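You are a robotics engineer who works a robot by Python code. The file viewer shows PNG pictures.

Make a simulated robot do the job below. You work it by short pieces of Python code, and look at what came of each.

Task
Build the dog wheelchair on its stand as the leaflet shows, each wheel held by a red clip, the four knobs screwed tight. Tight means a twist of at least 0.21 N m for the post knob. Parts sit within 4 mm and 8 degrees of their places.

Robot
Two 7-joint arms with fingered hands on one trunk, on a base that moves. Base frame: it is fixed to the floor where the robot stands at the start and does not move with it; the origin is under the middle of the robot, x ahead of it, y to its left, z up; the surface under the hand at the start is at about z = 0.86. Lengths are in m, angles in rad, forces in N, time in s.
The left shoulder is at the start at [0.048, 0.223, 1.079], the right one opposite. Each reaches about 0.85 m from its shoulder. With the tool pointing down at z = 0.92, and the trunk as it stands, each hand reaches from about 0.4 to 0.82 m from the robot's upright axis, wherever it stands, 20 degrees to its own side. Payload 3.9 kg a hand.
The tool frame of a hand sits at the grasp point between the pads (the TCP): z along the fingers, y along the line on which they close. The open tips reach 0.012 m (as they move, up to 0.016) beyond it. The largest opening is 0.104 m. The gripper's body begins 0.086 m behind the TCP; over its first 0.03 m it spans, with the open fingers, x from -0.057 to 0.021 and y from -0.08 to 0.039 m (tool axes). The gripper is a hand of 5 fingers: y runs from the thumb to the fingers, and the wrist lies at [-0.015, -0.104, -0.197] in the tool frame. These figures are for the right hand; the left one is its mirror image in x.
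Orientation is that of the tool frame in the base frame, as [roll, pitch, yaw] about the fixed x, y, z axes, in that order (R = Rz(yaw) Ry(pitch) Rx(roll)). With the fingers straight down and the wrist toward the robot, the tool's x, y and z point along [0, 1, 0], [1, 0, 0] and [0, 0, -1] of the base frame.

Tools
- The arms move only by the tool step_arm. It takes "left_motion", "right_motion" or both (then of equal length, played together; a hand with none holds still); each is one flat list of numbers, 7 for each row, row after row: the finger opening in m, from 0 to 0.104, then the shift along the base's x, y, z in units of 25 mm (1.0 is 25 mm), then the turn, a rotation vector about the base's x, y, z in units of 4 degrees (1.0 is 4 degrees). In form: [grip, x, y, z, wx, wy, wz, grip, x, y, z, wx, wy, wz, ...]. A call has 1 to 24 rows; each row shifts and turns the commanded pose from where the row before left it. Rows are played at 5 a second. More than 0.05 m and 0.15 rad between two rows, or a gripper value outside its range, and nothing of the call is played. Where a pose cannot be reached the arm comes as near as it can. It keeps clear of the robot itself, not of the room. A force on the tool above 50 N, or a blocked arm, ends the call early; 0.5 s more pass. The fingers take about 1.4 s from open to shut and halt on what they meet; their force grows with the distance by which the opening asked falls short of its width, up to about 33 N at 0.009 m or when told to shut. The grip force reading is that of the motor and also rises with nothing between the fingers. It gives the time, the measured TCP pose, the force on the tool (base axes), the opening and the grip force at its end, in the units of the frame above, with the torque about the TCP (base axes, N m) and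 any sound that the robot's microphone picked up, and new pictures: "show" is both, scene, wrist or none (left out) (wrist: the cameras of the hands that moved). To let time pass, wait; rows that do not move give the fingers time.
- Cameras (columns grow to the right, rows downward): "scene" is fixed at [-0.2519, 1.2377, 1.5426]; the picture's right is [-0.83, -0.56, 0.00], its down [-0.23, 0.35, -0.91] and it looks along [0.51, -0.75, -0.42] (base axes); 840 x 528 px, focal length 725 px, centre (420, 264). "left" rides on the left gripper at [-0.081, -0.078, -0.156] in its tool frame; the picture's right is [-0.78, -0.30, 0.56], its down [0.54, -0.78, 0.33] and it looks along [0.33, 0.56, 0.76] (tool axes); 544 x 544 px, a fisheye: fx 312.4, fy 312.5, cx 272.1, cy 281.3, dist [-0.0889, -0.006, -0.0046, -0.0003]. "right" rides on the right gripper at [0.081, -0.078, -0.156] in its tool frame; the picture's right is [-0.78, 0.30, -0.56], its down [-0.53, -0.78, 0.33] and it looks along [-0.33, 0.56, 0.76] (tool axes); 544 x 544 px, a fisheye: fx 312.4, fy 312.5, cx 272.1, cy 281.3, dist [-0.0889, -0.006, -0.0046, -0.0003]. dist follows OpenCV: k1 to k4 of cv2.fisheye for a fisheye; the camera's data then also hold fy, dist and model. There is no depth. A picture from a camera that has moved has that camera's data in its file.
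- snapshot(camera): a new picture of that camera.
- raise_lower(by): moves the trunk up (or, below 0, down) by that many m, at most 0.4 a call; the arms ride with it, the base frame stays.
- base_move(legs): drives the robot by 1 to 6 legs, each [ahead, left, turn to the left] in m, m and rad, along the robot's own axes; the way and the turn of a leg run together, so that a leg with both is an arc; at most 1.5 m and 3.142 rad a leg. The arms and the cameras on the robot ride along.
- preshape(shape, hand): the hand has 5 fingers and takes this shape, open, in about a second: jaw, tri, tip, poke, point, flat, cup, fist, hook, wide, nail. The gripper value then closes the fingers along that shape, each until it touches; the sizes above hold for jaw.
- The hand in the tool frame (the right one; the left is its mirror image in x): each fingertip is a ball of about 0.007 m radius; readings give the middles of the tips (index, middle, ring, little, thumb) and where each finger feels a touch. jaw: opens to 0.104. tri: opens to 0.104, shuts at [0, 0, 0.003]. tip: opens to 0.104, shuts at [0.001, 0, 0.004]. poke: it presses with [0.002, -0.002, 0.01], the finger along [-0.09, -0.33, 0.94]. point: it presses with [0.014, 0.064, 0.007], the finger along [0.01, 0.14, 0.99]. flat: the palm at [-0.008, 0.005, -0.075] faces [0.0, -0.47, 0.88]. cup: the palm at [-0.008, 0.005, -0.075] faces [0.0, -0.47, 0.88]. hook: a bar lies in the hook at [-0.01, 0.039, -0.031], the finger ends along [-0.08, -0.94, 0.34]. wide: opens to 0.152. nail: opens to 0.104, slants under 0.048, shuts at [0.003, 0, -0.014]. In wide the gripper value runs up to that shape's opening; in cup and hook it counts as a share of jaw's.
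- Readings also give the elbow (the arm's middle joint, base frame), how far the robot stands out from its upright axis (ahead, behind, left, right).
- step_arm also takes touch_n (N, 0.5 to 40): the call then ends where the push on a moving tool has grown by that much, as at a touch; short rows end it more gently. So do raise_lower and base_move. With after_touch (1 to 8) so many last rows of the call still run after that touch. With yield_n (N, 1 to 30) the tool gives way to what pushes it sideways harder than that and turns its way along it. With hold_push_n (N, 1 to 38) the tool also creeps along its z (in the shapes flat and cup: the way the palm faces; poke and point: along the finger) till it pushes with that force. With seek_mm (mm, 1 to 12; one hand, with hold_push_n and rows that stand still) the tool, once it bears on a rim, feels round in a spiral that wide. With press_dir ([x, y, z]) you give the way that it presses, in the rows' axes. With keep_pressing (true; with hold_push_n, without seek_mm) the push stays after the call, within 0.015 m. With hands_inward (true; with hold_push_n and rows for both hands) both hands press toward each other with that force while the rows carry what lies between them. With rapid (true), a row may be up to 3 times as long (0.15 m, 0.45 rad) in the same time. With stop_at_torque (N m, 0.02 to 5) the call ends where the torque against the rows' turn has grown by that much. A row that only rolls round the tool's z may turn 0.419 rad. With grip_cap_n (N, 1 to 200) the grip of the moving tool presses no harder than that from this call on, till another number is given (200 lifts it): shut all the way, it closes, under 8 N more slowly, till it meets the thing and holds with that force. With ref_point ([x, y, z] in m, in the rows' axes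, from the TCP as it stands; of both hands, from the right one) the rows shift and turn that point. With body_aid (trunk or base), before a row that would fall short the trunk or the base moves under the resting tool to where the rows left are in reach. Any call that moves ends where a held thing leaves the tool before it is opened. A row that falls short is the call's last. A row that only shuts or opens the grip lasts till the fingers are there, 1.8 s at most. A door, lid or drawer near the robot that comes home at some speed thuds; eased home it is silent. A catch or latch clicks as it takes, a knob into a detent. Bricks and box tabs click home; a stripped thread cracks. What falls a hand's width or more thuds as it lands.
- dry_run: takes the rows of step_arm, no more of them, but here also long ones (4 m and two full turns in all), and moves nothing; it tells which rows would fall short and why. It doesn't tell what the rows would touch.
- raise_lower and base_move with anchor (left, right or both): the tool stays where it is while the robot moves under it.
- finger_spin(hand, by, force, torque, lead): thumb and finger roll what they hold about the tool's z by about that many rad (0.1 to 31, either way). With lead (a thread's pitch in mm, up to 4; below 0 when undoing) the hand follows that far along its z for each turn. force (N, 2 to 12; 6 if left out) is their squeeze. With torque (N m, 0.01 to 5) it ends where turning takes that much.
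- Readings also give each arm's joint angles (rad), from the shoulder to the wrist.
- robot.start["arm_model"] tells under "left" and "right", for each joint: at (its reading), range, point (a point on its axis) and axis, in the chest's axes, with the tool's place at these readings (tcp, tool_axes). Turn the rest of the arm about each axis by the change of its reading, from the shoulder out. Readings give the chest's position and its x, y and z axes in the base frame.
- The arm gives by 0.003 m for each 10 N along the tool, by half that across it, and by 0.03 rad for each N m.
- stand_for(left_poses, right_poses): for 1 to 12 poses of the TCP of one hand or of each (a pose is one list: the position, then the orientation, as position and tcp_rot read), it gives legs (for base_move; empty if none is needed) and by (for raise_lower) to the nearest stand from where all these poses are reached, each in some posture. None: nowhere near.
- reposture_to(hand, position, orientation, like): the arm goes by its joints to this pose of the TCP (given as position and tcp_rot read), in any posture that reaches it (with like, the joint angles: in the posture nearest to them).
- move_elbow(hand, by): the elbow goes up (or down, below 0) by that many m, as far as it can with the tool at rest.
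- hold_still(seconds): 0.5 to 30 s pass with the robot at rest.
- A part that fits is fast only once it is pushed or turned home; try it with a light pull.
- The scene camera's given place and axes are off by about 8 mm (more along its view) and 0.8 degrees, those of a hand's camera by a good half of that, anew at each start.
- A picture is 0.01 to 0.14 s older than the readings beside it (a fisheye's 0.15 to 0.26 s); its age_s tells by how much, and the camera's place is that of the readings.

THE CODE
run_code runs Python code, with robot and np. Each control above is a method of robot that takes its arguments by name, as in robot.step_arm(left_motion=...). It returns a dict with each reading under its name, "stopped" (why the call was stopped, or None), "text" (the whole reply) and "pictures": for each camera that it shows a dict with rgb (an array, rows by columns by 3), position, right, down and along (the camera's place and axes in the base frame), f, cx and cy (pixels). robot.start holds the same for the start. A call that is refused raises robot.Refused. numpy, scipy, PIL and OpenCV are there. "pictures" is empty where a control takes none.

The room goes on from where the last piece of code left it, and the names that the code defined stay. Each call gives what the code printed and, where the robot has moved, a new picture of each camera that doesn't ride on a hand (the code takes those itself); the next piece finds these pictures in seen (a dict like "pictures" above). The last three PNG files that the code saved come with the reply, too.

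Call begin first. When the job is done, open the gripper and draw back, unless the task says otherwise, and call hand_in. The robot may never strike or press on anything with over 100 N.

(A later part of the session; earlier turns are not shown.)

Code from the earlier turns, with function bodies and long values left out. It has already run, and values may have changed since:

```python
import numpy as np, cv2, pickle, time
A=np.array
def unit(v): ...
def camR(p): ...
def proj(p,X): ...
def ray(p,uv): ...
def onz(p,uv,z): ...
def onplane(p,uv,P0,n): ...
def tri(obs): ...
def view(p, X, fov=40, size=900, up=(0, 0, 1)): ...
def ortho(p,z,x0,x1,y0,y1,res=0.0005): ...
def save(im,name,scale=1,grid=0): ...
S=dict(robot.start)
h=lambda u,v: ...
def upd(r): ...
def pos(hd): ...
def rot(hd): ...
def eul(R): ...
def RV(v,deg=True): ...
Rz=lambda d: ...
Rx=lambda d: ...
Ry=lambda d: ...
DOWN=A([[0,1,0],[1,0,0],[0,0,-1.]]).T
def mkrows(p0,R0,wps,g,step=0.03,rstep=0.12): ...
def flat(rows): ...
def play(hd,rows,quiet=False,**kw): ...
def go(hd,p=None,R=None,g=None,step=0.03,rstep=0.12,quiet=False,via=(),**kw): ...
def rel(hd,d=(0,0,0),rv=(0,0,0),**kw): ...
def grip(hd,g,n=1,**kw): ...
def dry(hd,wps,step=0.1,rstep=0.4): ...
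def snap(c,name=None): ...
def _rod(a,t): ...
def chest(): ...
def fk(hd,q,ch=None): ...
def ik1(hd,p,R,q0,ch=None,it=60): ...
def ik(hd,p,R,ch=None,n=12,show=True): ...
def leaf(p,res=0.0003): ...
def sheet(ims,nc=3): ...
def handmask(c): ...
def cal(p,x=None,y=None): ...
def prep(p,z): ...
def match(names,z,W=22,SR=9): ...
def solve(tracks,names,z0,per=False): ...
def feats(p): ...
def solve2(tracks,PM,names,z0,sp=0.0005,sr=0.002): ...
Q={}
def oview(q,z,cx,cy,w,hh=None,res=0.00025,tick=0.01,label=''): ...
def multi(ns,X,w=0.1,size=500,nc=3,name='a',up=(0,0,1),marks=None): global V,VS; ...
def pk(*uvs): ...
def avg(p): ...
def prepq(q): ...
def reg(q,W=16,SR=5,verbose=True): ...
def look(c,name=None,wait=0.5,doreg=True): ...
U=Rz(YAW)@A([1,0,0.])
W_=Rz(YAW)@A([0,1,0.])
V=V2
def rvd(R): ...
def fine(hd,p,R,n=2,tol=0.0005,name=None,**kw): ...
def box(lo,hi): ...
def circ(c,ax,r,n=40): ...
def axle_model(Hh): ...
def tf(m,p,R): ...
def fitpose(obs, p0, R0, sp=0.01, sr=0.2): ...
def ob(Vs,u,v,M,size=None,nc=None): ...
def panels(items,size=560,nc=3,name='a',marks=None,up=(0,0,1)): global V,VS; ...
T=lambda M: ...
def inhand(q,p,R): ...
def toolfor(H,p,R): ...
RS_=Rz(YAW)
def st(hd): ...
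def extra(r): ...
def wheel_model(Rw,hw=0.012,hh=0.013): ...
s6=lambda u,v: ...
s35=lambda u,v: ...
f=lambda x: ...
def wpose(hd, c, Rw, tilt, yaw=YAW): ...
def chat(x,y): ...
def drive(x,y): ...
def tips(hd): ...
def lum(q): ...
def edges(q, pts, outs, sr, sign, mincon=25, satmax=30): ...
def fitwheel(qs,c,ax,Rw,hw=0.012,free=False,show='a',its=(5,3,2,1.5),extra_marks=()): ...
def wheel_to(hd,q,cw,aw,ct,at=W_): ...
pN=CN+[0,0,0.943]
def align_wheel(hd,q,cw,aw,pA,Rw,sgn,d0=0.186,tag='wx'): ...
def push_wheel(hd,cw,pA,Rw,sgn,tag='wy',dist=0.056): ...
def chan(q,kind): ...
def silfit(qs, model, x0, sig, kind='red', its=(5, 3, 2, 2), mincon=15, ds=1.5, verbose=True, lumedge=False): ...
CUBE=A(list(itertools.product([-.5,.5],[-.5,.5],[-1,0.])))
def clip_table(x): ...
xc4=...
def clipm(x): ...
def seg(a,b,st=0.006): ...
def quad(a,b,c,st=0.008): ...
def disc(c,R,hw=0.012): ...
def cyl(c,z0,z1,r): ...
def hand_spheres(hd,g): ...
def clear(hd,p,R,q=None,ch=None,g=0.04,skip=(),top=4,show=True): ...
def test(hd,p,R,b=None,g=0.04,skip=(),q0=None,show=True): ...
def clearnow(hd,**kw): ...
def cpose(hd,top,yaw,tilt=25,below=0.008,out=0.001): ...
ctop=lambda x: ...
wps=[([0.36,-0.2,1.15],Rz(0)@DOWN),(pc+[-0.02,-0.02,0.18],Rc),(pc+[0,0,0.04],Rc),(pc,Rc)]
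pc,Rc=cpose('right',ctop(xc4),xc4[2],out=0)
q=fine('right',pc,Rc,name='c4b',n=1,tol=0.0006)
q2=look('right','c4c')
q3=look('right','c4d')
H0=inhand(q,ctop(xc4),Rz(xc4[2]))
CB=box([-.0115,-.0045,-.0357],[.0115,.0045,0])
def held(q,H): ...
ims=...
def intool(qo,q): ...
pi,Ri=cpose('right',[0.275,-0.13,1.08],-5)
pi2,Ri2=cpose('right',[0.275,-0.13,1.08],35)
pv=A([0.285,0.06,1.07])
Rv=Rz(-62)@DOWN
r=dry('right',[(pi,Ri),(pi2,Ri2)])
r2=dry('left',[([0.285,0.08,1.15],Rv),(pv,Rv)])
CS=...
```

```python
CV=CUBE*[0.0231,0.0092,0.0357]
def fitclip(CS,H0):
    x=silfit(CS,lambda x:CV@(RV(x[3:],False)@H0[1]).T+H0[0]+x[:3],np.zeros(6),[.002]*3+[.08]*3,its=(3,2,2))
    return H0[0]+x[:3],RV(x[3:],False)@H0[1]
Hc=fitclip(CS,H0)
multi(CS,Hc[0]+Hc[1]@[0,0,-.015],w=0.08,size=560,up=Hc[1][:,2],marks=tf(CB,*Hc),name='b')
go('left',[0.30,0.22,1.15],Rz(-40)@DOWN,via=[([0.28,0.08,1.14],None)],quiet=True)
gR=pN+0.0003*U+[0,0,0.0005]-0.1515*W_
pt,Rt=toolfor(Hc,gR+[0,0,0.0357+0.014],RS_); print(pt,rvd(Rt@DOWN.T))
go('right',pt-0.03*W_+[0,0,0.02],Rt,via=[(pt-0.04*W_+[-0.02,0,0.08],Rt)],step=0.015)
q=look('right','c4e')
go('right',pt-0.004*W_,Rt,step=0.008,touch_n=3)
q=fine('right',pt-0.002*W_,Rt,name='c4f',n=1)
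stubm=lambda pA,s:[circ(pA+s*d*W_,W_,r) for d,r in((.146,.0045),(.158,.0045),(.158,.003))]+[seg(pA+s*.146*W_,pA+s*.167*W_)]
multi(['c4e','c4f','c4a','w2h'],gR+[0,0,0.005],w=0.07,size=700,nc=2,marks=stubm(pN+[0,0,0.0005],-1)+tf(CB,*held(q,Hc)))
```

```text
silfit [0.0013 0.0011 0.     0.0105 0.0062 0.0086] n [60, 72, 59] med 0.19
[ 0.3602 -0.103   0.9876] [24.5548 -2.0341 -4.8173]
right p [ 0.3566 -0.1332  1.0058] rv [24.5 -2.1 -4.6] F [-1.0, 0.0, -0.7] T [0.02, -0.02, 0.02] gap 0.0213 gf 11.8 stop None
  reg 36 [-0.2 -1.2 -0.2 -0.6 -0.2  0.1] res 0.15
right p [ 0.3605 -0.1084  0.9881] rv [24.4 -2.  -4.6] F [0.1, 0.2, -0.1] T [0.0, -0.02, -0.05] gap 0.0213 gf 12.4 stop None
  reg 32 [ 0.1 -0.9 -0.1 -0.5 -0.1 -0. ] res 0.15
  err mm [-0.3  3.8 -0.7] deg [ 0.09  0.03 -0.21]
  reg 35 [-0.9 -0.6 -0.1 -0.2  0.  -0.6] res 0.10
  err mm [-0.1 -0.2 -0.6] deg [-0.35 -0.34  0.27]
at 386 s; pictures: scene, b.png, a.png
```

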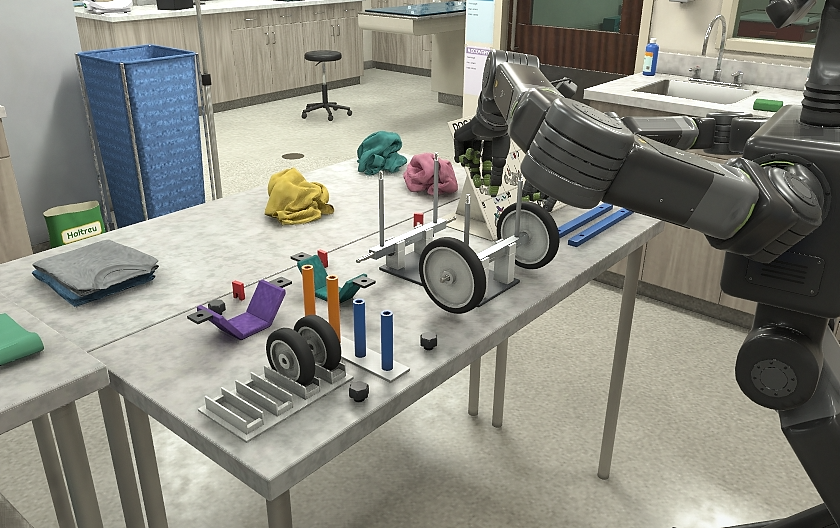

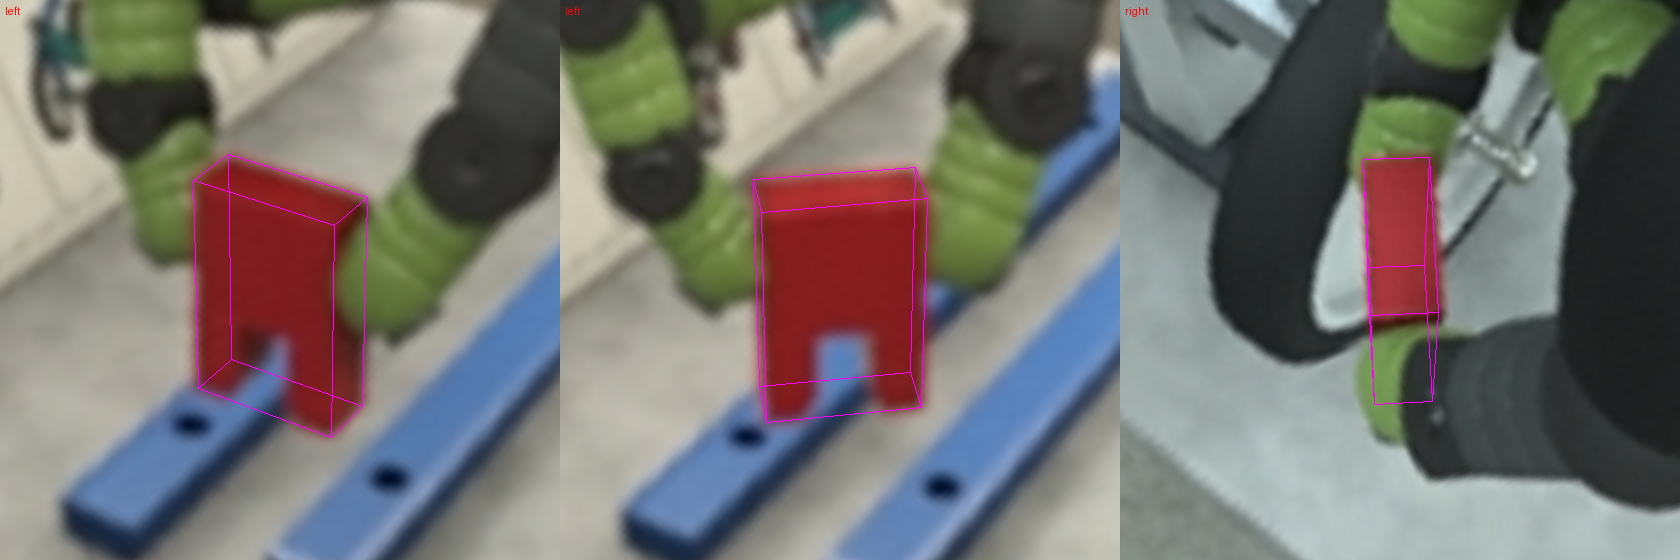

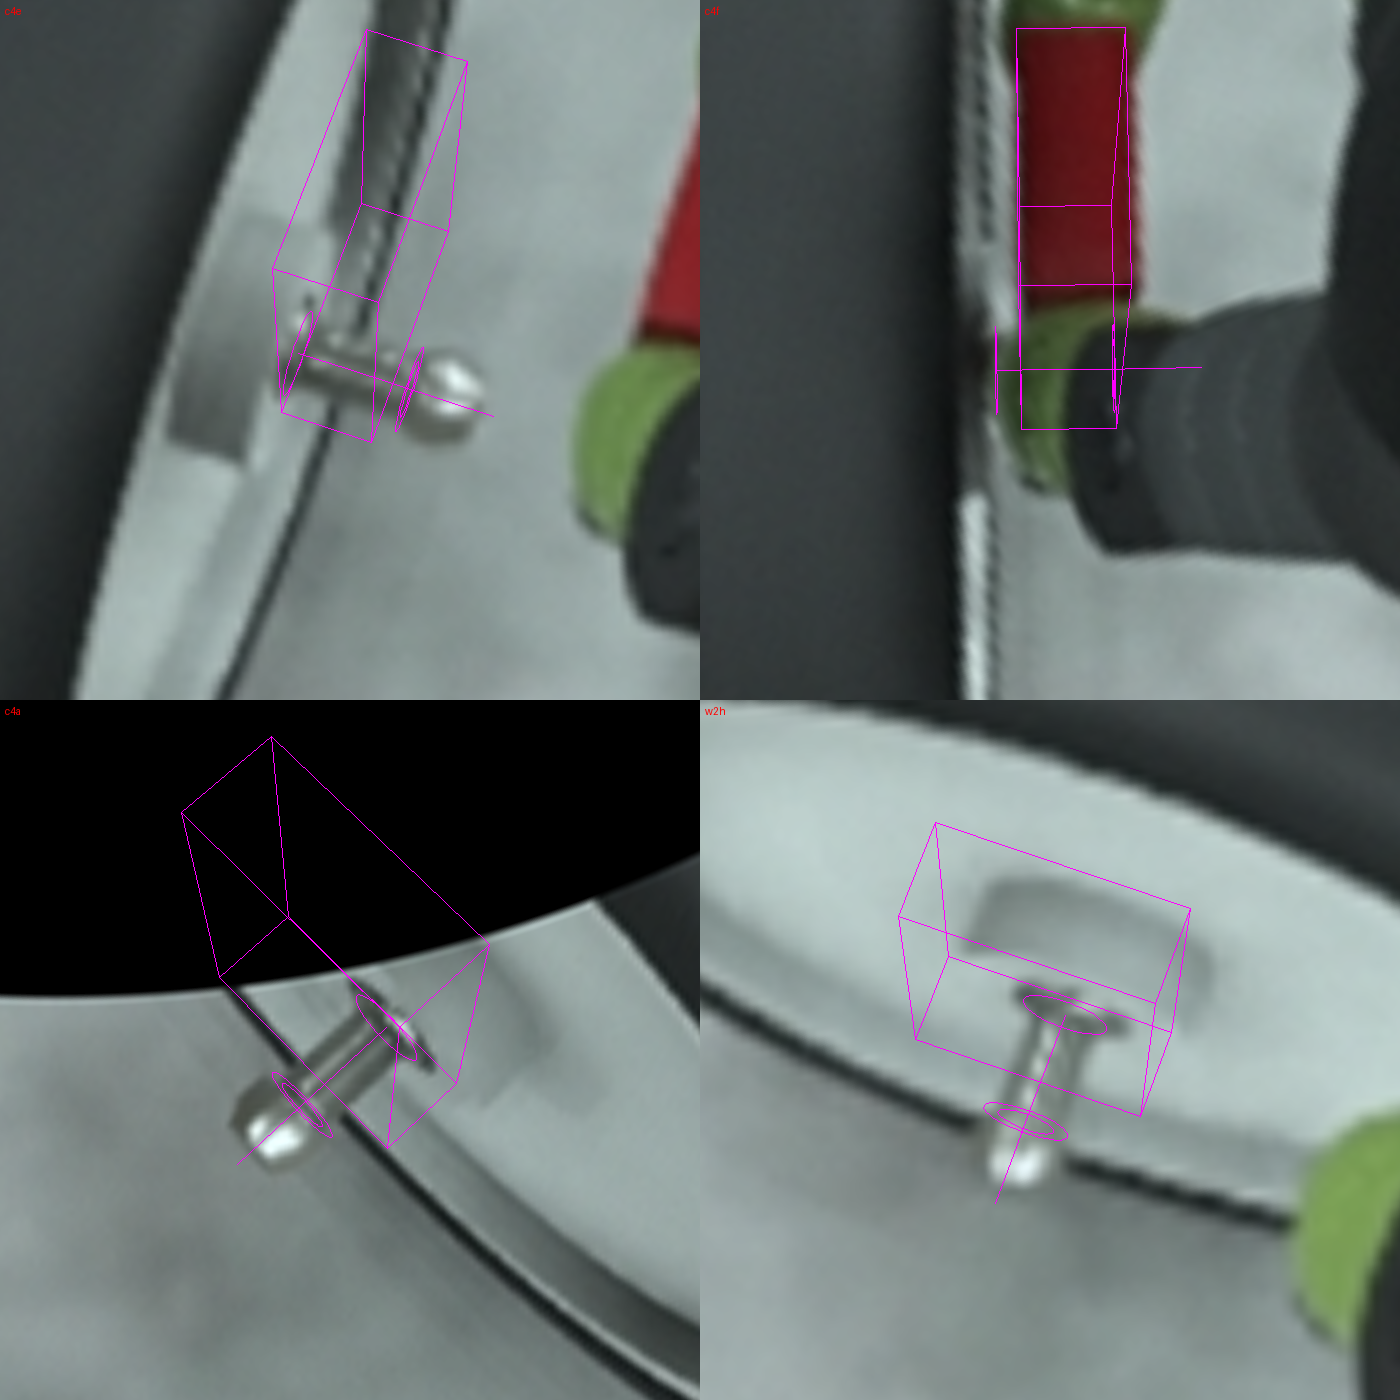

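```python
rel('right',0.0022*W_-0.0003*U,quiet=True)
q=look('right','c4g'); print(RS_.T@(held(q,Hc)[0]-pN))
r=rel('right',[0,0,-0.029],step=0.00125,touch_n=4)
q=look('right','c4h'); print(RS_.T@(held(q,Hc)[0]-pN),S['right_mean force']); tips('right')
ims=[]
for n in('c4g','c4h'):
    multi([n],gR+[0,0,0.015],w=0.07,size=700,nc=1,marks=stubm(pN+[0,0,0.0005],-1)+tf(CB,*held(Q[n],Hc))); ims+=V
save(sheet(ims,2),'a')
```

```text
reg 29 [-0.7 -0.7 -1.  -1.2  0.7  0.3] res 0.15
[-0.0007 -0.1508  0.0505]
  > stopped in row 8 (right hand): the force on the tool changed by as much as was asked; the commanded pose now lies on the row's line, as far along as the tool got
right p [ 0.3589 -0.1008  0.9835] rv [25.  -1.9 -5.2] F [1.1, -0.8, 2.2] T [-0.02, -0.01, -0.02] gap 0.0213 gf 12.3 stop stopped in row 8 (right hand): the force on the tool changed by as much as was asked; the commanded pose now lies on the row's line, as far along as the tool got
  reg 32 [-0.5 -0.8 -0.5 -1.2  0.3 -0.6] res 0.15
[-0.001  -0.1497  0.0452] [0.75, -0.52, 2.64]
   tips [[0.001, 0.0164, 0.004], [-0.0068, -0.0024, -0.0594], [0.0019, -0.017, 0.0032]] touch [[0.0012, 0.0119, 0.0036], [0.0011, -0.011, 0.0036]]
at 389 s; pictures: scene, a.png
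```

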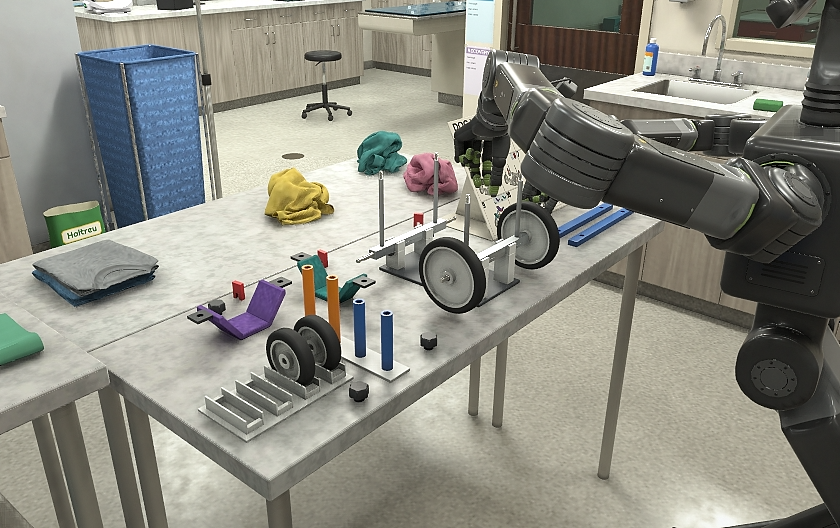

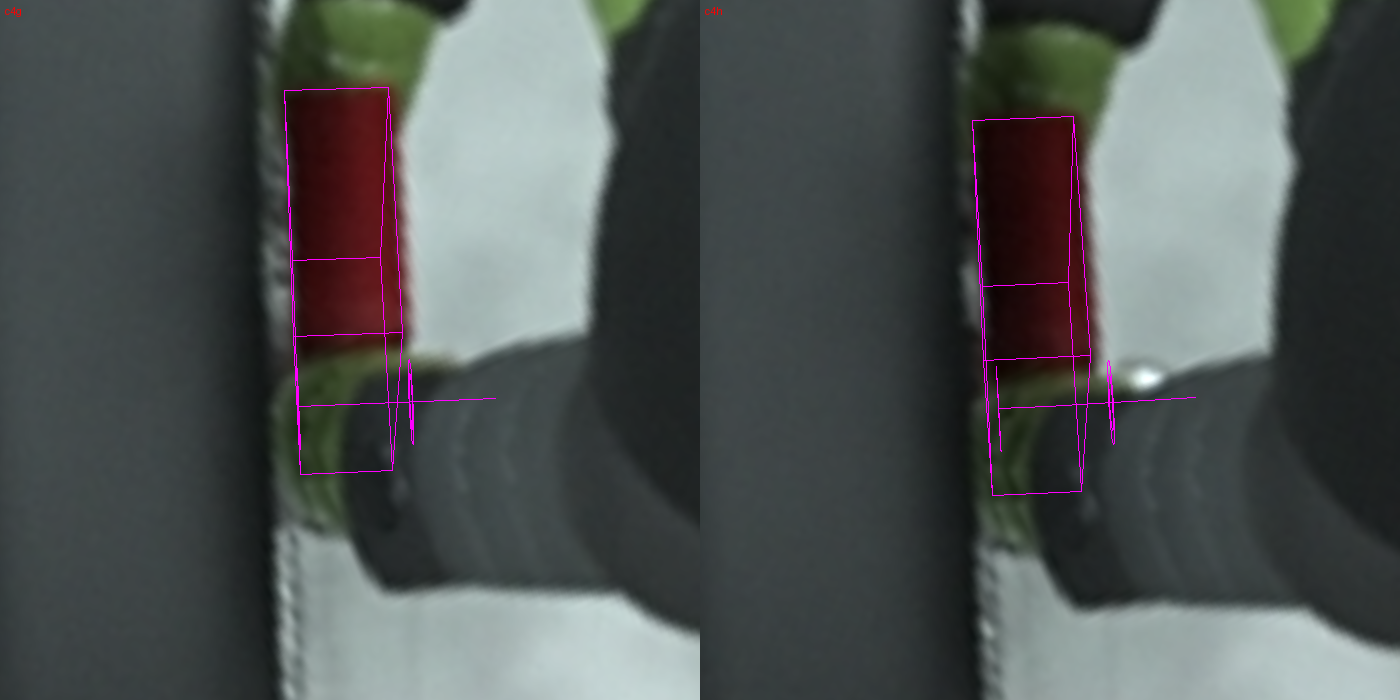

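```python
rel('right',[0,0,0.003],quiet=True)
rel('right',-0.0022*W_+0.0007*U,quiet=True)
q=look('right','c4g'); print(RS_.T@(held(q,Hc)[0]-pN))
r=rel('right',[0,0,-0.026],step=0.00125,touch_n=4)
q=look('right','c4h'); print(RS_.T@(held(q,Hc)[0]-pN),S['right_mean force']); tips('right')
ims=[]
for n in('c4g','c4h'):
    multi([n],gR+[0,0,0.015],w=0.07,size=700,nc=1,marks=stubm(pN+[0,0,0.0005],-1)+tf(CB,*held(Q[n],Hc))); ims+=V
save(sheet(ims,2),'a')
```

```text
reg 34 [-0.6  0.1 -0.4 -0.7  0.1  1. ] res 0.13
[-0.0016 -0.1501  0.0469]
  > stopped in row 5 (right hand): the force on the tool changed by as much as was asked; the commanded pose now lies on the row's line, as far along as the tool got
right p [ 0.3595 -0.1021  0.9833] rv [24.9 -2.  -5.3] F [1.0, -0.3, 1.9] T [0.06, 0.0, -0.02] gap 0.0212 gf 11.8 stop stopped in row 5 (right hand): the force on the tool changed by as much as was asked; the commanded pose now lies on the row's line, as far along as the tool got
  reg 33 [-0.4 -0.3 -0.6 -0.5  0.5  1. ] res 0.14
[-0.0008 -0.1513  0.0453] [0.52, -0.67, 2.2]
   tips [[0.001, 0.0164, 0.004], [-0.0068, -0.0024, -0.0594], [0.0019, -0.017, 0.0032]] touch [[0.0018, 0.0124, 0.0038], [0.0007, -0.0118, 0.0021]]
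at 393 s; pictures: scene, a.png
```

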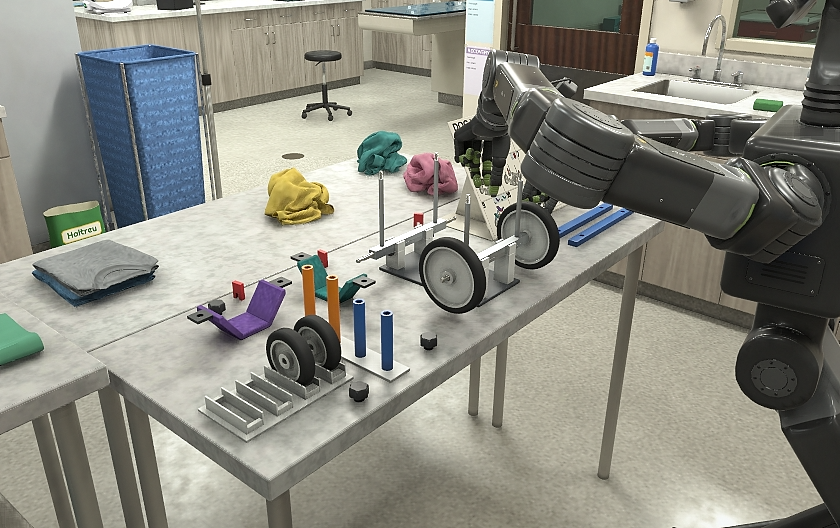

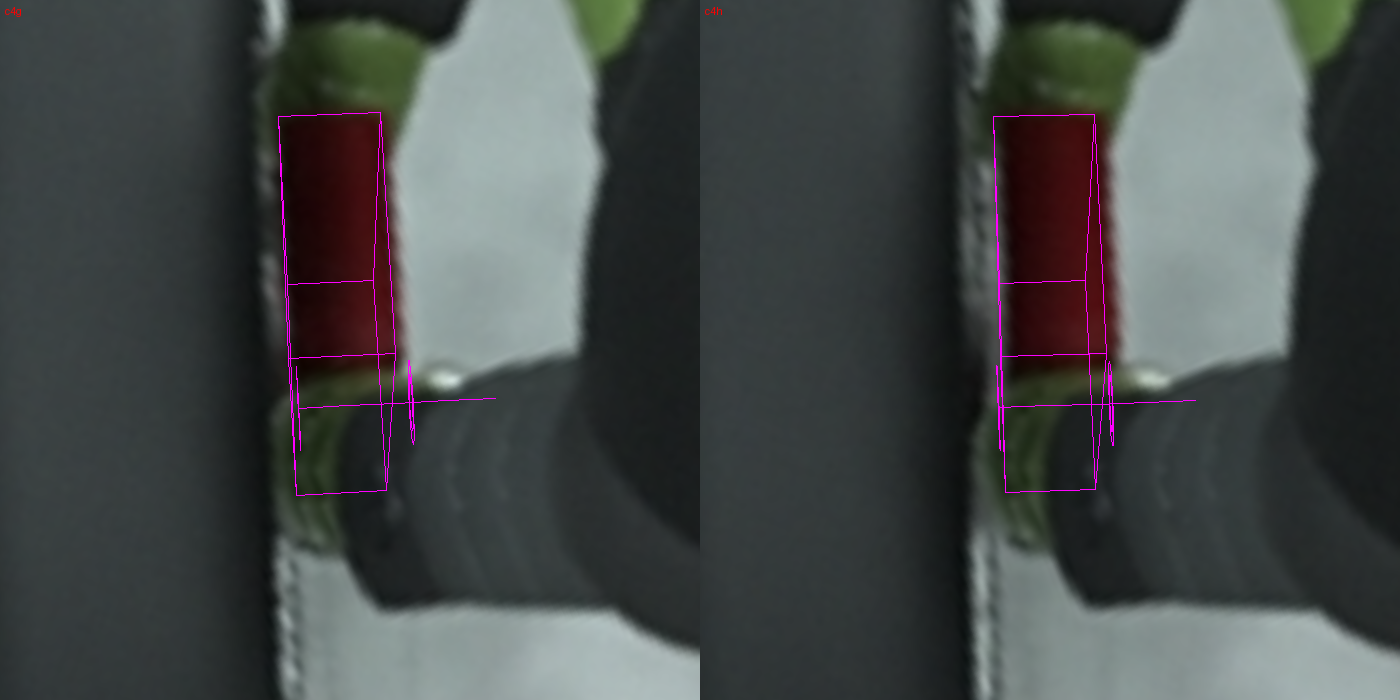

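```python
rel('right',[0,0,0.003],quiet=True); rel('right',-0.03*W_+[0,0,0.01],step=0.01,quiet=True)
def inspect_clip(hd,H,yaws=(-45,-5)):
    oh='left' if hd=='right' else 'right'; s=1 if hd=='right' else -1
    mir=lambda p:A(p) if s==1 else A([p[0]+0.01,0.12-p[1],p[2]])
    CS=[]
    for k,yw in enumerate(yaws):
        pi,Ri=cpose(hd,mir([0.275,-0.13,1.08]),yw if s==1 else -yw-10)
        r=go(hd,pi,Ri,step=0.02,quiet=True); assert not r['stopped']
        if k==0:
            r=go(oh,mir([0.285,0.07,1.07]),Rz(-62 if s==1 else 52)@DOWN,via=[(mir([0.285,0.09,1.15]),Rz(-62 if s==1 else 52)@DOWN)],quiet=True); assert not r['stopped']
        qa=look(hd); qo=look(oh); CS.append(intool(qo,qa))
    CS.append(intool(qa,qa))
    go(oh,mir([0.30,0.22,1.15]),Rz(-40 if s==1 else 30)@DOWN,via=[(mir([0.28,0.09,1.14]),None)],quiet=True)
    H2=fitclip(CS,H); H2=fitclip(CS,H2); print('change',(H2[0]-H[0])@H[1],rvd(H[1].T@H2[1]))
    multi(CS,H2[0]+H2[1]@[0,0,-.015],w=0.07,size=560,up=H2[1][:,2],marks=tf(CB,*H2),name='b')
    return H2,CS
test('right',*cpose('right',[0.275,-0.13,1.08],-45))
Hc2,CS=inspect_clip('right',Hc)
```

```text
right [ 0.2734 -0.1316  1.0747] None q [ 1.84  0.89 -1.68  2.37  0.99 -1.66  2.39] err 0.000 margin 0.14 elbow [ 0.08 -0.43  1.26]
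   clear [(0.083, 'wnr', 'finger'), (0.119, 'postnr', 'finger'), (0.135, 'axles', 'finger'), (0.188, 'knob0', 'finger')]
  reg 93 [-0.2 -0.9 -0.4  0.9  0.7  0.9] res 0.11
  reg 61 [-0.4  0.2  0.6  0.3  0.3 -0.1] res 0.14
  reg 41 [-0.3 -0.9 -0.7 -0.2  0.7  0.1] res 0.13
  reg 56 [-0.5  0.1  0.6  0.7 -0.2  0. ] res 0.13
silfit [-0.001  -0.     -0.0002 -0.0066  0.0079 -0.0146] n [53, 58, 60] med 0.25
silfit [0.     0.     0.     0.0008 0.0005 0.0004] n [53, 59, 61] med 0.24
change [ 0.     -0.001  -0.0002] [ 0.4809 -0.6382  0.6061]
at 405 s; pictures: scene, b.png
```

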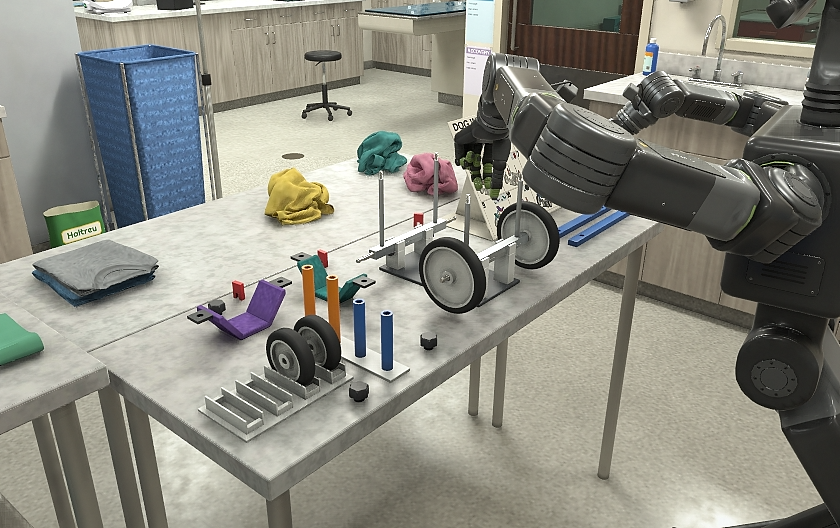

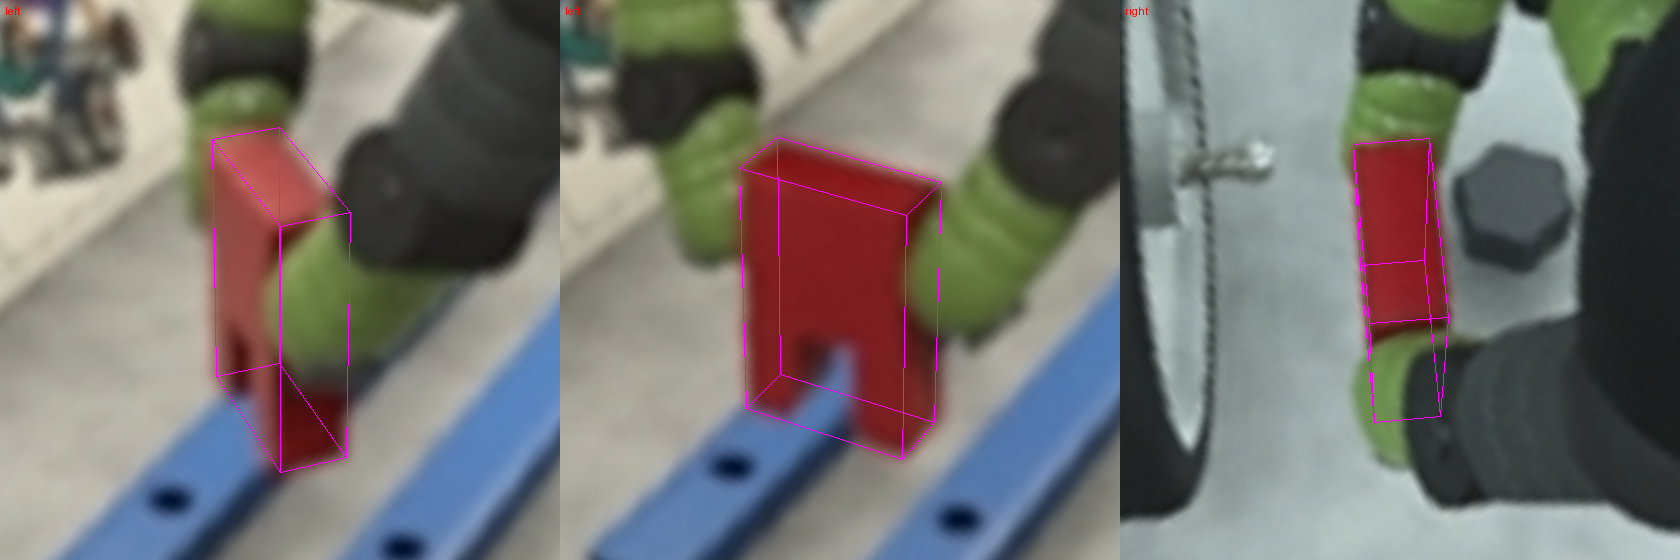

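```python
Hc=Hc2
pt,Rt=toolfor(Hc,gR+[0,0,0.0357+0.0075],RS_)
go('right',pt-0.025*W_,Rt,via=[(pt-0.04*W_+[-0.02,0,0.08],Rt)],step=0.015,touch_n=3)
q=fine('right',pt-0.010*W_,Rt,name='c4i',n=2)
def mf(hd,t=0.8):
    upd(robot.hold_still(seconds=t)); return RS_.T@A(S[hd+'_mean force'])
print(RS_.T@(held(q,Hc)[0]-pN),mf('right'))
ims=[]
for k in range(12):
    rel('right',0.0012*W_,quiet=True); F=mf('right'); q=look('right',wait=0); print(RS_.T@(held(q,Hc)[0]-pN),F)
    multi([q],gR+[0,0,0.015],w=0.07,size=420,nc=1,marks=stubm(pN+[0,0,0.0005],-1)+tf(CB,*held(q,Hc))); ims+=V
    if np.linalg.norm(F)>0.8: break
save(sheet(ims,4),'a')
```

```text
right p [ 0.357  -0.1264  0.9828] rv [24.4 -1.3 -5.7] F [-0.9, -0.7, -0.9] T [-0.02, 0.01, 0.01] gap 0.0219 gf 12.2 stop None
  reg 37 [-0.2 -0.9 -0.1 -1.  -0.2 -0.4] res 0.11
  err mm [ 1.5 15.2 -1.1] deg [-0.36 -0.29  0.11]
  reg 35 [-0.8  0.  -0.  -0.2  0.6 -0.2] res 0.12
  err mm [0.5 0.7 0.5] deg [ 0.02 -0.06  0.09]
  reg 36 [-0.7  0.2  0.1 -0.   0.5 -0.8] res 0.13
  err mm [0.4 0.6 0.3] deg [ 0.05 -0.06  0.09]
[-0.     -0.1621  0.0434] [-0.0298  0.0975 -0.11  ]
  reg 36 [-0.5  0.2 -0.6  0.   0.7  0.7] res 0.12
[-0.0004 -0.1597  0.0433] [ 0.3452 -0.1365  0.06  ]
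  reg 32 [ 0.2  0.2  0.  -0.3 -0.2 -0.1] res 0.11
[-0.     -0.1592  0.0439] [-0.2993  0.3823 -0.41  ]
  reg 37 [-0.1 -0.1 -0.2 -0.8 -0.3  0.3] res 0.13
[-0.0001 -0.1573  0.0439] [-0.198   0.0708 -0.13  ]
  reg 35 [ 0.2 -0.6 -0.7 -1.1 -0.1 -0.1] res 0.14
[ 0.0001 -0.1565  0.0437] [ 0.2129 -0.1195 -0.22  ]
  reg 35 [-0.1 -1.  -0.1 -0.6 -0.4 -0.4] res 0.13
[ 0.0004 -0.1551  0.0437] [-0.1095 -0.0109 -0.08  ]
  reg 35 [ 0.2 -0.1 -0.2 -0.2 -0.2  0. ] res 0.14
[ 0.0004 -0.154   0.0432] [-0.0229 -0.0726 -0.05  ]
  reg 34 [-0.6 -0.8 -0.4 -0.6  0.3 -0.2] res 0.12
[ 0.0005 -0.152   0.0431] [ 0.0807  0.0985 -0.11  ]
  reg 31 [ 0.1 -0.3 -0.1 -0.5 -0.3 -0.6] res 0.15
[ 0.0008 -0.1513  0.0429] [-0.0347  0.1473 -0.05  ]
  reg 34 [-0.2  1.   0.2  0.4 -0.2  0.1] res 0.14
[ 0.0006 -0.1501  0.0438] [ 0.2487 -0.1763  0.06  ]
  reg 34 [-0.6 -0.8 -0.2 -0.8 -0.1  0. ] res 0.12
[ 0.001  -0.1492  0.0437] [-0.0002 -0.402  -0.19  ]
  reg 36 [-0.3 -0.5 -0.5 -1.  -0.4  0.1] res 0.14
[ 0.0009 -0.1472  0.0435] [ 0.2135 -0.7325 -0.11  ]
  reg 36 [ 0.2 -0.2 -1.4 -1.3 -0.2  0.3] res 0.13
[ 0.0014 -0.1464  0.0436] [-0.1829 -1.4954  0.13  ]
at 432 s; pictures: scene, a.png
```

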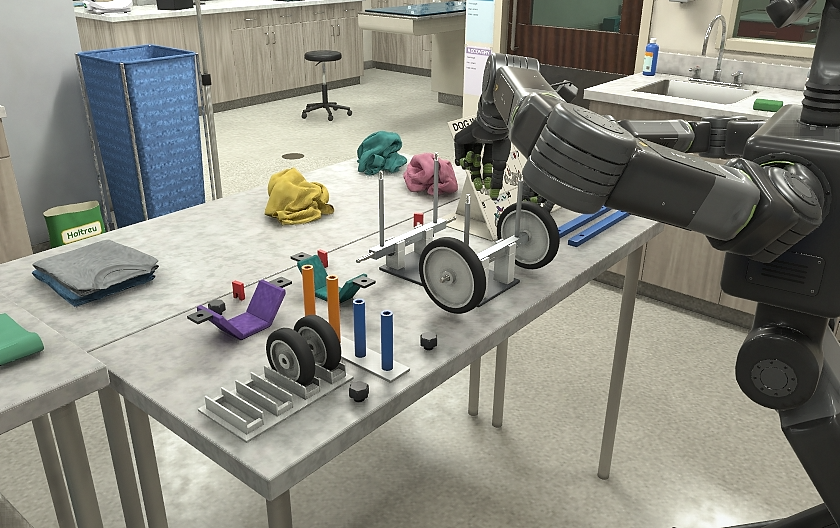

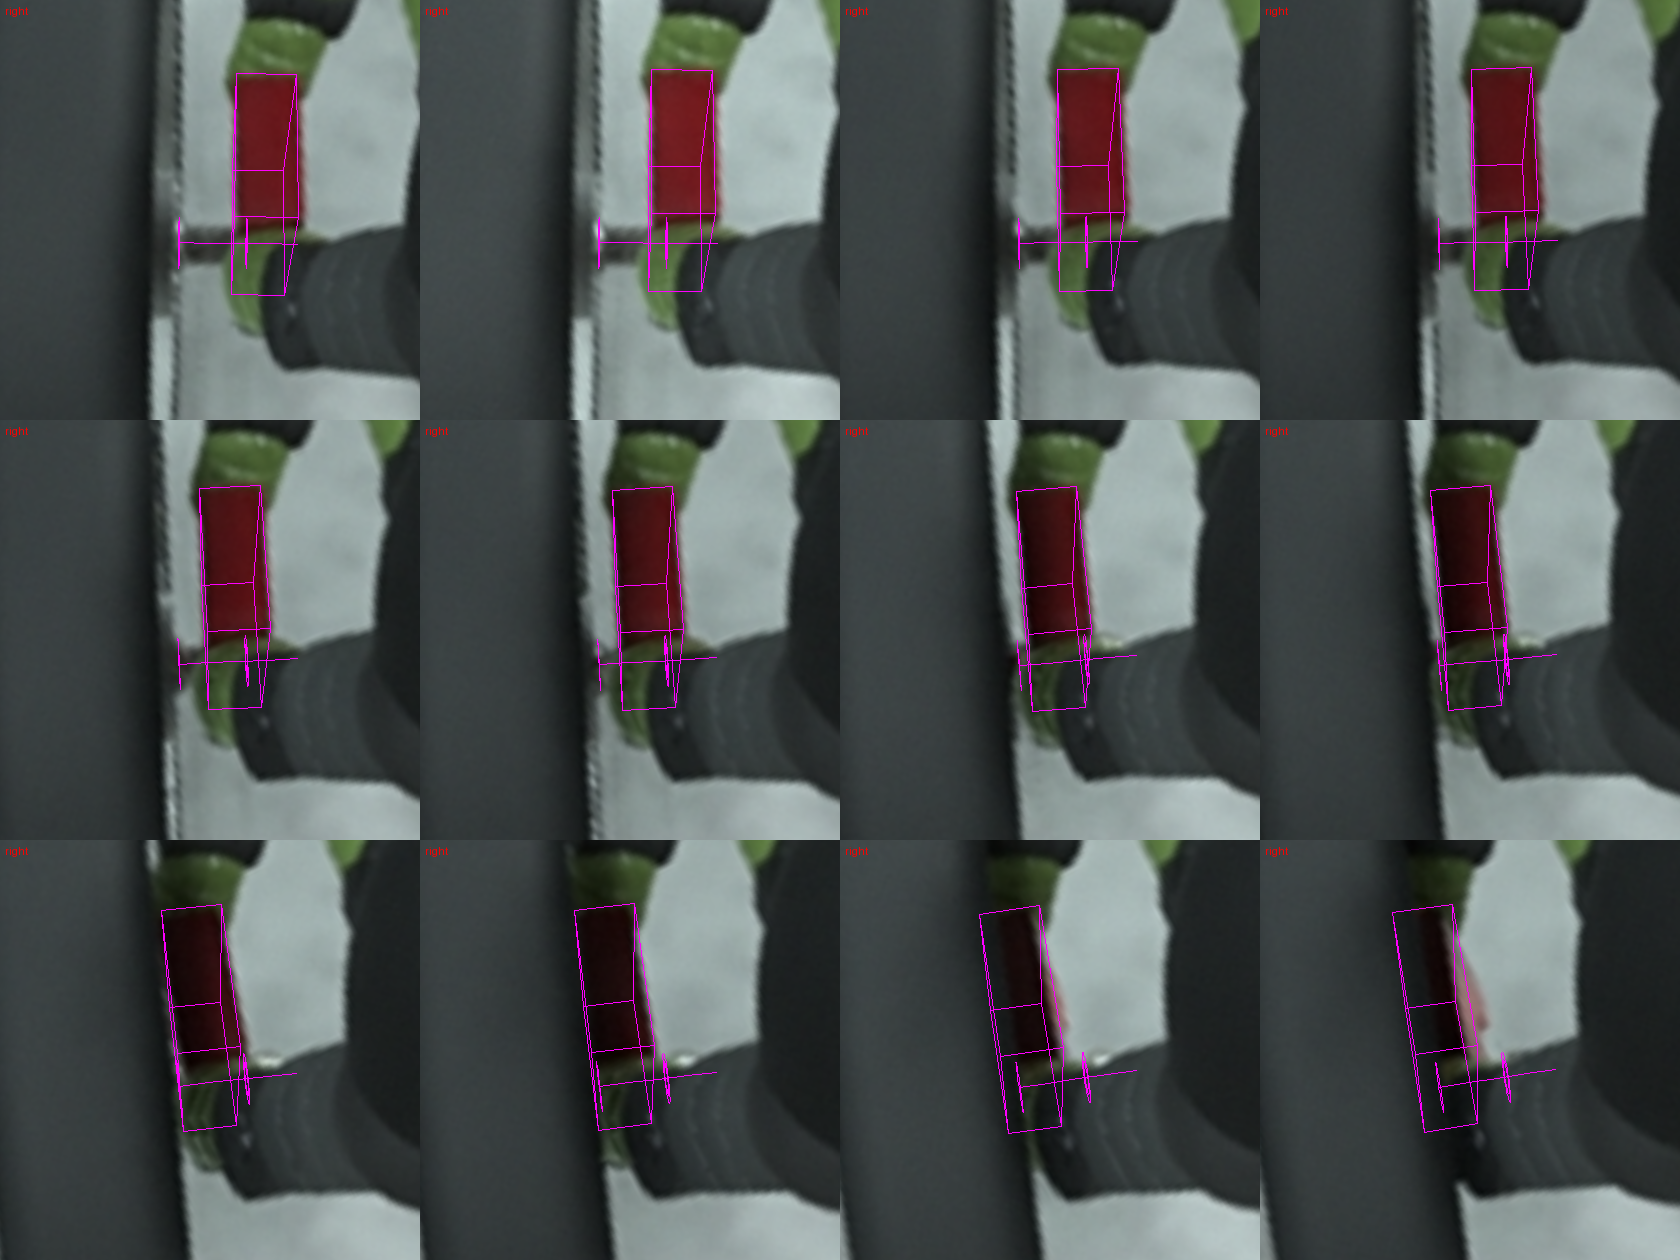

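```python
rel('right',-0.03*W_+[0,0,0.003],step=0.008,quiet=True)
pin=A([0,0,0.003]); dR=Hc[1]@Rx(-10)@Hc[1].T
Hg=(pin+dR@(Hc[0]-pin),dR@Hc[1])
Hc2,CS=inspect_clip('right',Hg)
print(rvd(Hc[1].T@Hc2[1]))
```

```text
reg 98 [ 0.4 -1.3 -0.8  0.5  0.2 -0.6] res 0.13
  reg 59 [-0.3  0.5  0.6 -0.1  0.9 -0.1] res 0.14
  reg 31 [ 0.6 -0.7 -0.2 -0.6 -0.3 -0.6] res 0.13
  reg 60 [-0.4 -0.1 -0.  -0.5  0.9 -0.2] res 0.14
silfit [-0.0003 -0.0001 -0.0003 -0.0208  0.0974 -0.001 ] n [51, 59, 61] med 0.17
silfit [-0.      0.      0.     -0.0002  0.0001 -0.0001] n [51, 59, 61] med 0.18
change [-0.0001 -0.0004  0.0001] [ 5.5905 -1.039  -0.5935]
[-4.4091 -1.0866 -0.5006]
at 444 s; pictures: scene, b.png
```

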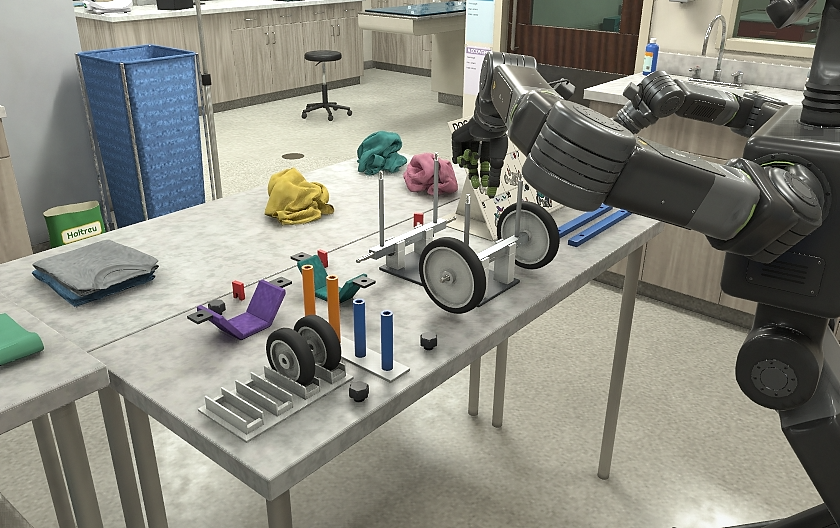

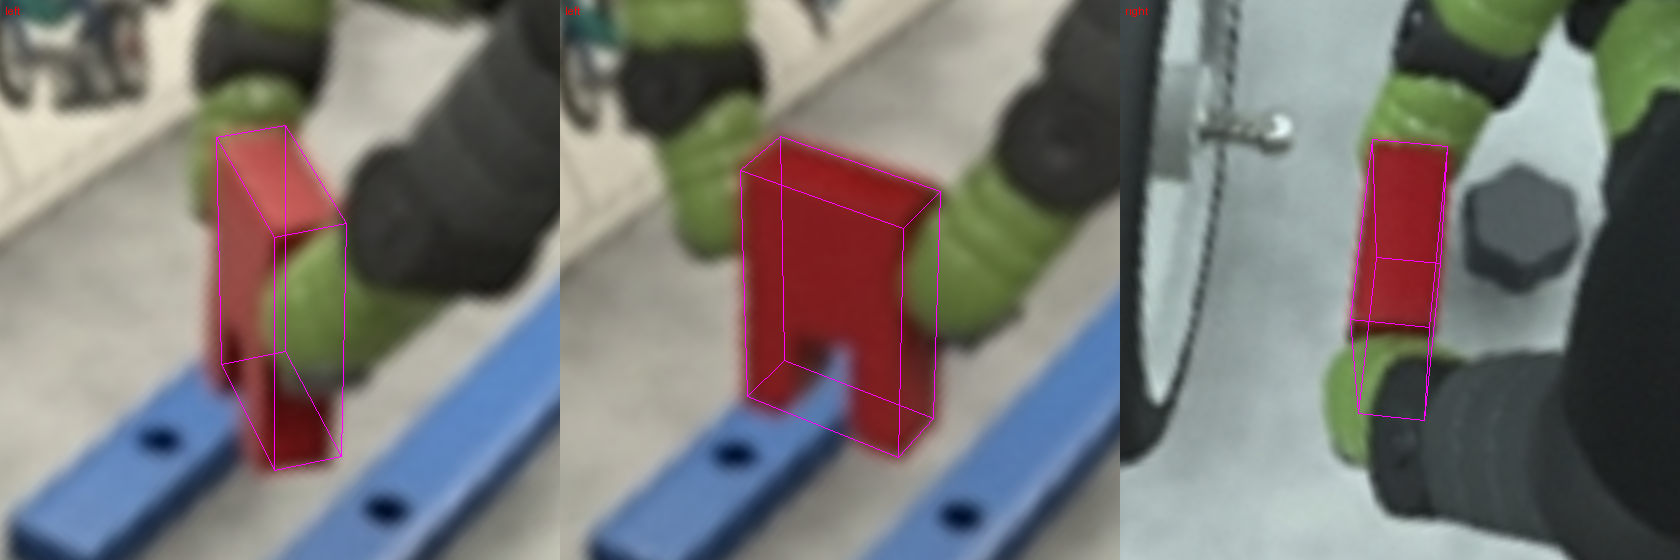

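```python
Hc2=fitclip(CS,Hc); Hc2=fitclip(CS,Hc2); print((Hc2[0]-Hc[0])@Hc[1],rvd(Hc[1].T@Hc2[1]))
multi(CS,Hc2[0]+Hc2[1]@[0,0,-.015],w=0.07,size=560,up=Hc2[1][:,2],marks=tf(CB,*Hc2),name='b')
Hc=Hc2
def clipst(hd,H,pA,name=None):
    F=mf(hd); q=look(hd,name,wait=0); p,R=held(q,H); b=RS_.T@(p+R@[0,0,-0.0357]-pA); print('clip bottom (U,W,Z) mm',(b*1000).round(1),'F',F.round(1)); return q,b
def clip_to(hd,H,pA,tgt,n=3,tol=0.0004,name=None):
    for k in range(n+1):
        q,b=clipst(hd,H,pA,name); e=A(tgt)-b
        if k==n or (np.abs(e[:2]).max()<tol and abs(e[2])<0.001): break
        r=rel(hd,RS_@e*(1 if np.linalg.norm(e)>0.002 else 0.8),step=0.004,quiet=True)
    return q,b
pt,Rt=toolfor(Hc,gR+[0,0,0.0357+0.0075],RS_)
go('right',pt-0.025*W_,Rt,via=[(pt-0.04*W_+[-0.02,0,0.08],Rt)],step=0.015,touch_n=3)
q=fine('right',pt-0.008*W_,Rt,n=1)
q,b=clip_to('right',Hc,pN,[-0.0002,-0.1518,0.0065],name='c4g')
r=rel('right',[0,0,-0.021],step=0.001,touch_n=4)
q,b=clipst('right',Hc,pN,'c4h'); tips('right')
def clipviews(ns,H,pA,s,name='a'):
    ims=[]
    for n in ns:
        multi([n],pA+s*.152*W_+[0,0,0.015],w=0.07,size=560,nc=1,marks=stubm(pA,s)+tf(CB,*held(Q[n],H))); ims+=V
    save(sheet(ims,len(ns)),name)
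clipviews(['c4g','c4h'],Hc,pN,-1)
```

```text
silfit [ 0.0007 -0.0001 -0.      0.015   0.0037  0.0011] n [53, 60, 61] med 0.11
silfit [ 0.     -0.     -0.     -0.0013 -0.0003 -0.0003] n [53, 60, 61] med 0.11
[-0.0001  0.0006  0.0003] [0.1941 0.7338 0.2802]
right p [ 0.3573 -0.1279  0.9816] rv [24.1 -2.1 -5.6] F [-0.3, 0.4, 0.2] T [0.03, -0.03, 0.01] gap 0.0213 gf 11.5 stop None
  reg 35 [-0.7 -0.2 -0.2  0.1  0.8 -0.7] res 0.12
  err mm [ 3.3 16.7 -0.4] deg [-0.2  -0.17 -0.05]
  reg 35 [ 0.3  0.1 -0.6 -0.3  0.3 -0.6] res 0.14
  err mm [-1.2  0.4  1.3] deg [ 0.27  0.07 -0.03]
  reg 34 [ 0.3  0.1 -0.6 -0.1  0.4 -0.6] res 0.17
clip bottom (U,W,Z) mm [   1.6 -160.1    6.7] F [ 0.  -0.2 -0.2]
  reg 33 [-0.3 -0.4 -0.8 -0.4  0.5 -0.2] res 0.16
clip bottom (U,W,Z) mm [   0.1 -151.7    6.8] F [-0.1 -0.3 -0. ]
  > heard: snap
  > stopped in row 21 (right hand): the force on the tool changed by as much as was asked; the commanded pose now lies on the row's line, as far along as the tool got
right p [ 0.3595 -0.1034  0.9638] rv [23.6 -2.5 -5.6] F [-0.4, -2.5, 1.9] T [-0.03, -0.02, -0.01] gap 0.022 gf 11.7 stop stopped in row 21 (right hand): the force on the tool changed by as much as was asked; the commanded pose now lies on the row's line, as far along as the tool got
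  reg 25 [ 0.3 -0.3 -0.7 -0.6  0.2 -0.5] res 0.15
clip bottom (U,W,Z) mm [  -0.1 -152.3  -10.2] F [-0.  -2.8  1.7]
   tips [[0.001, 0.0158, 0.0034], [-0.0068, -0.0024, -0.0594], [0.0012, -0.0164, 0.0018]] touch [[0.0006, 0.0117, 0.0034], [0.0009, -0.012, 0.0031]]
at 461 s; pictures: scene, b.png, a.png
```

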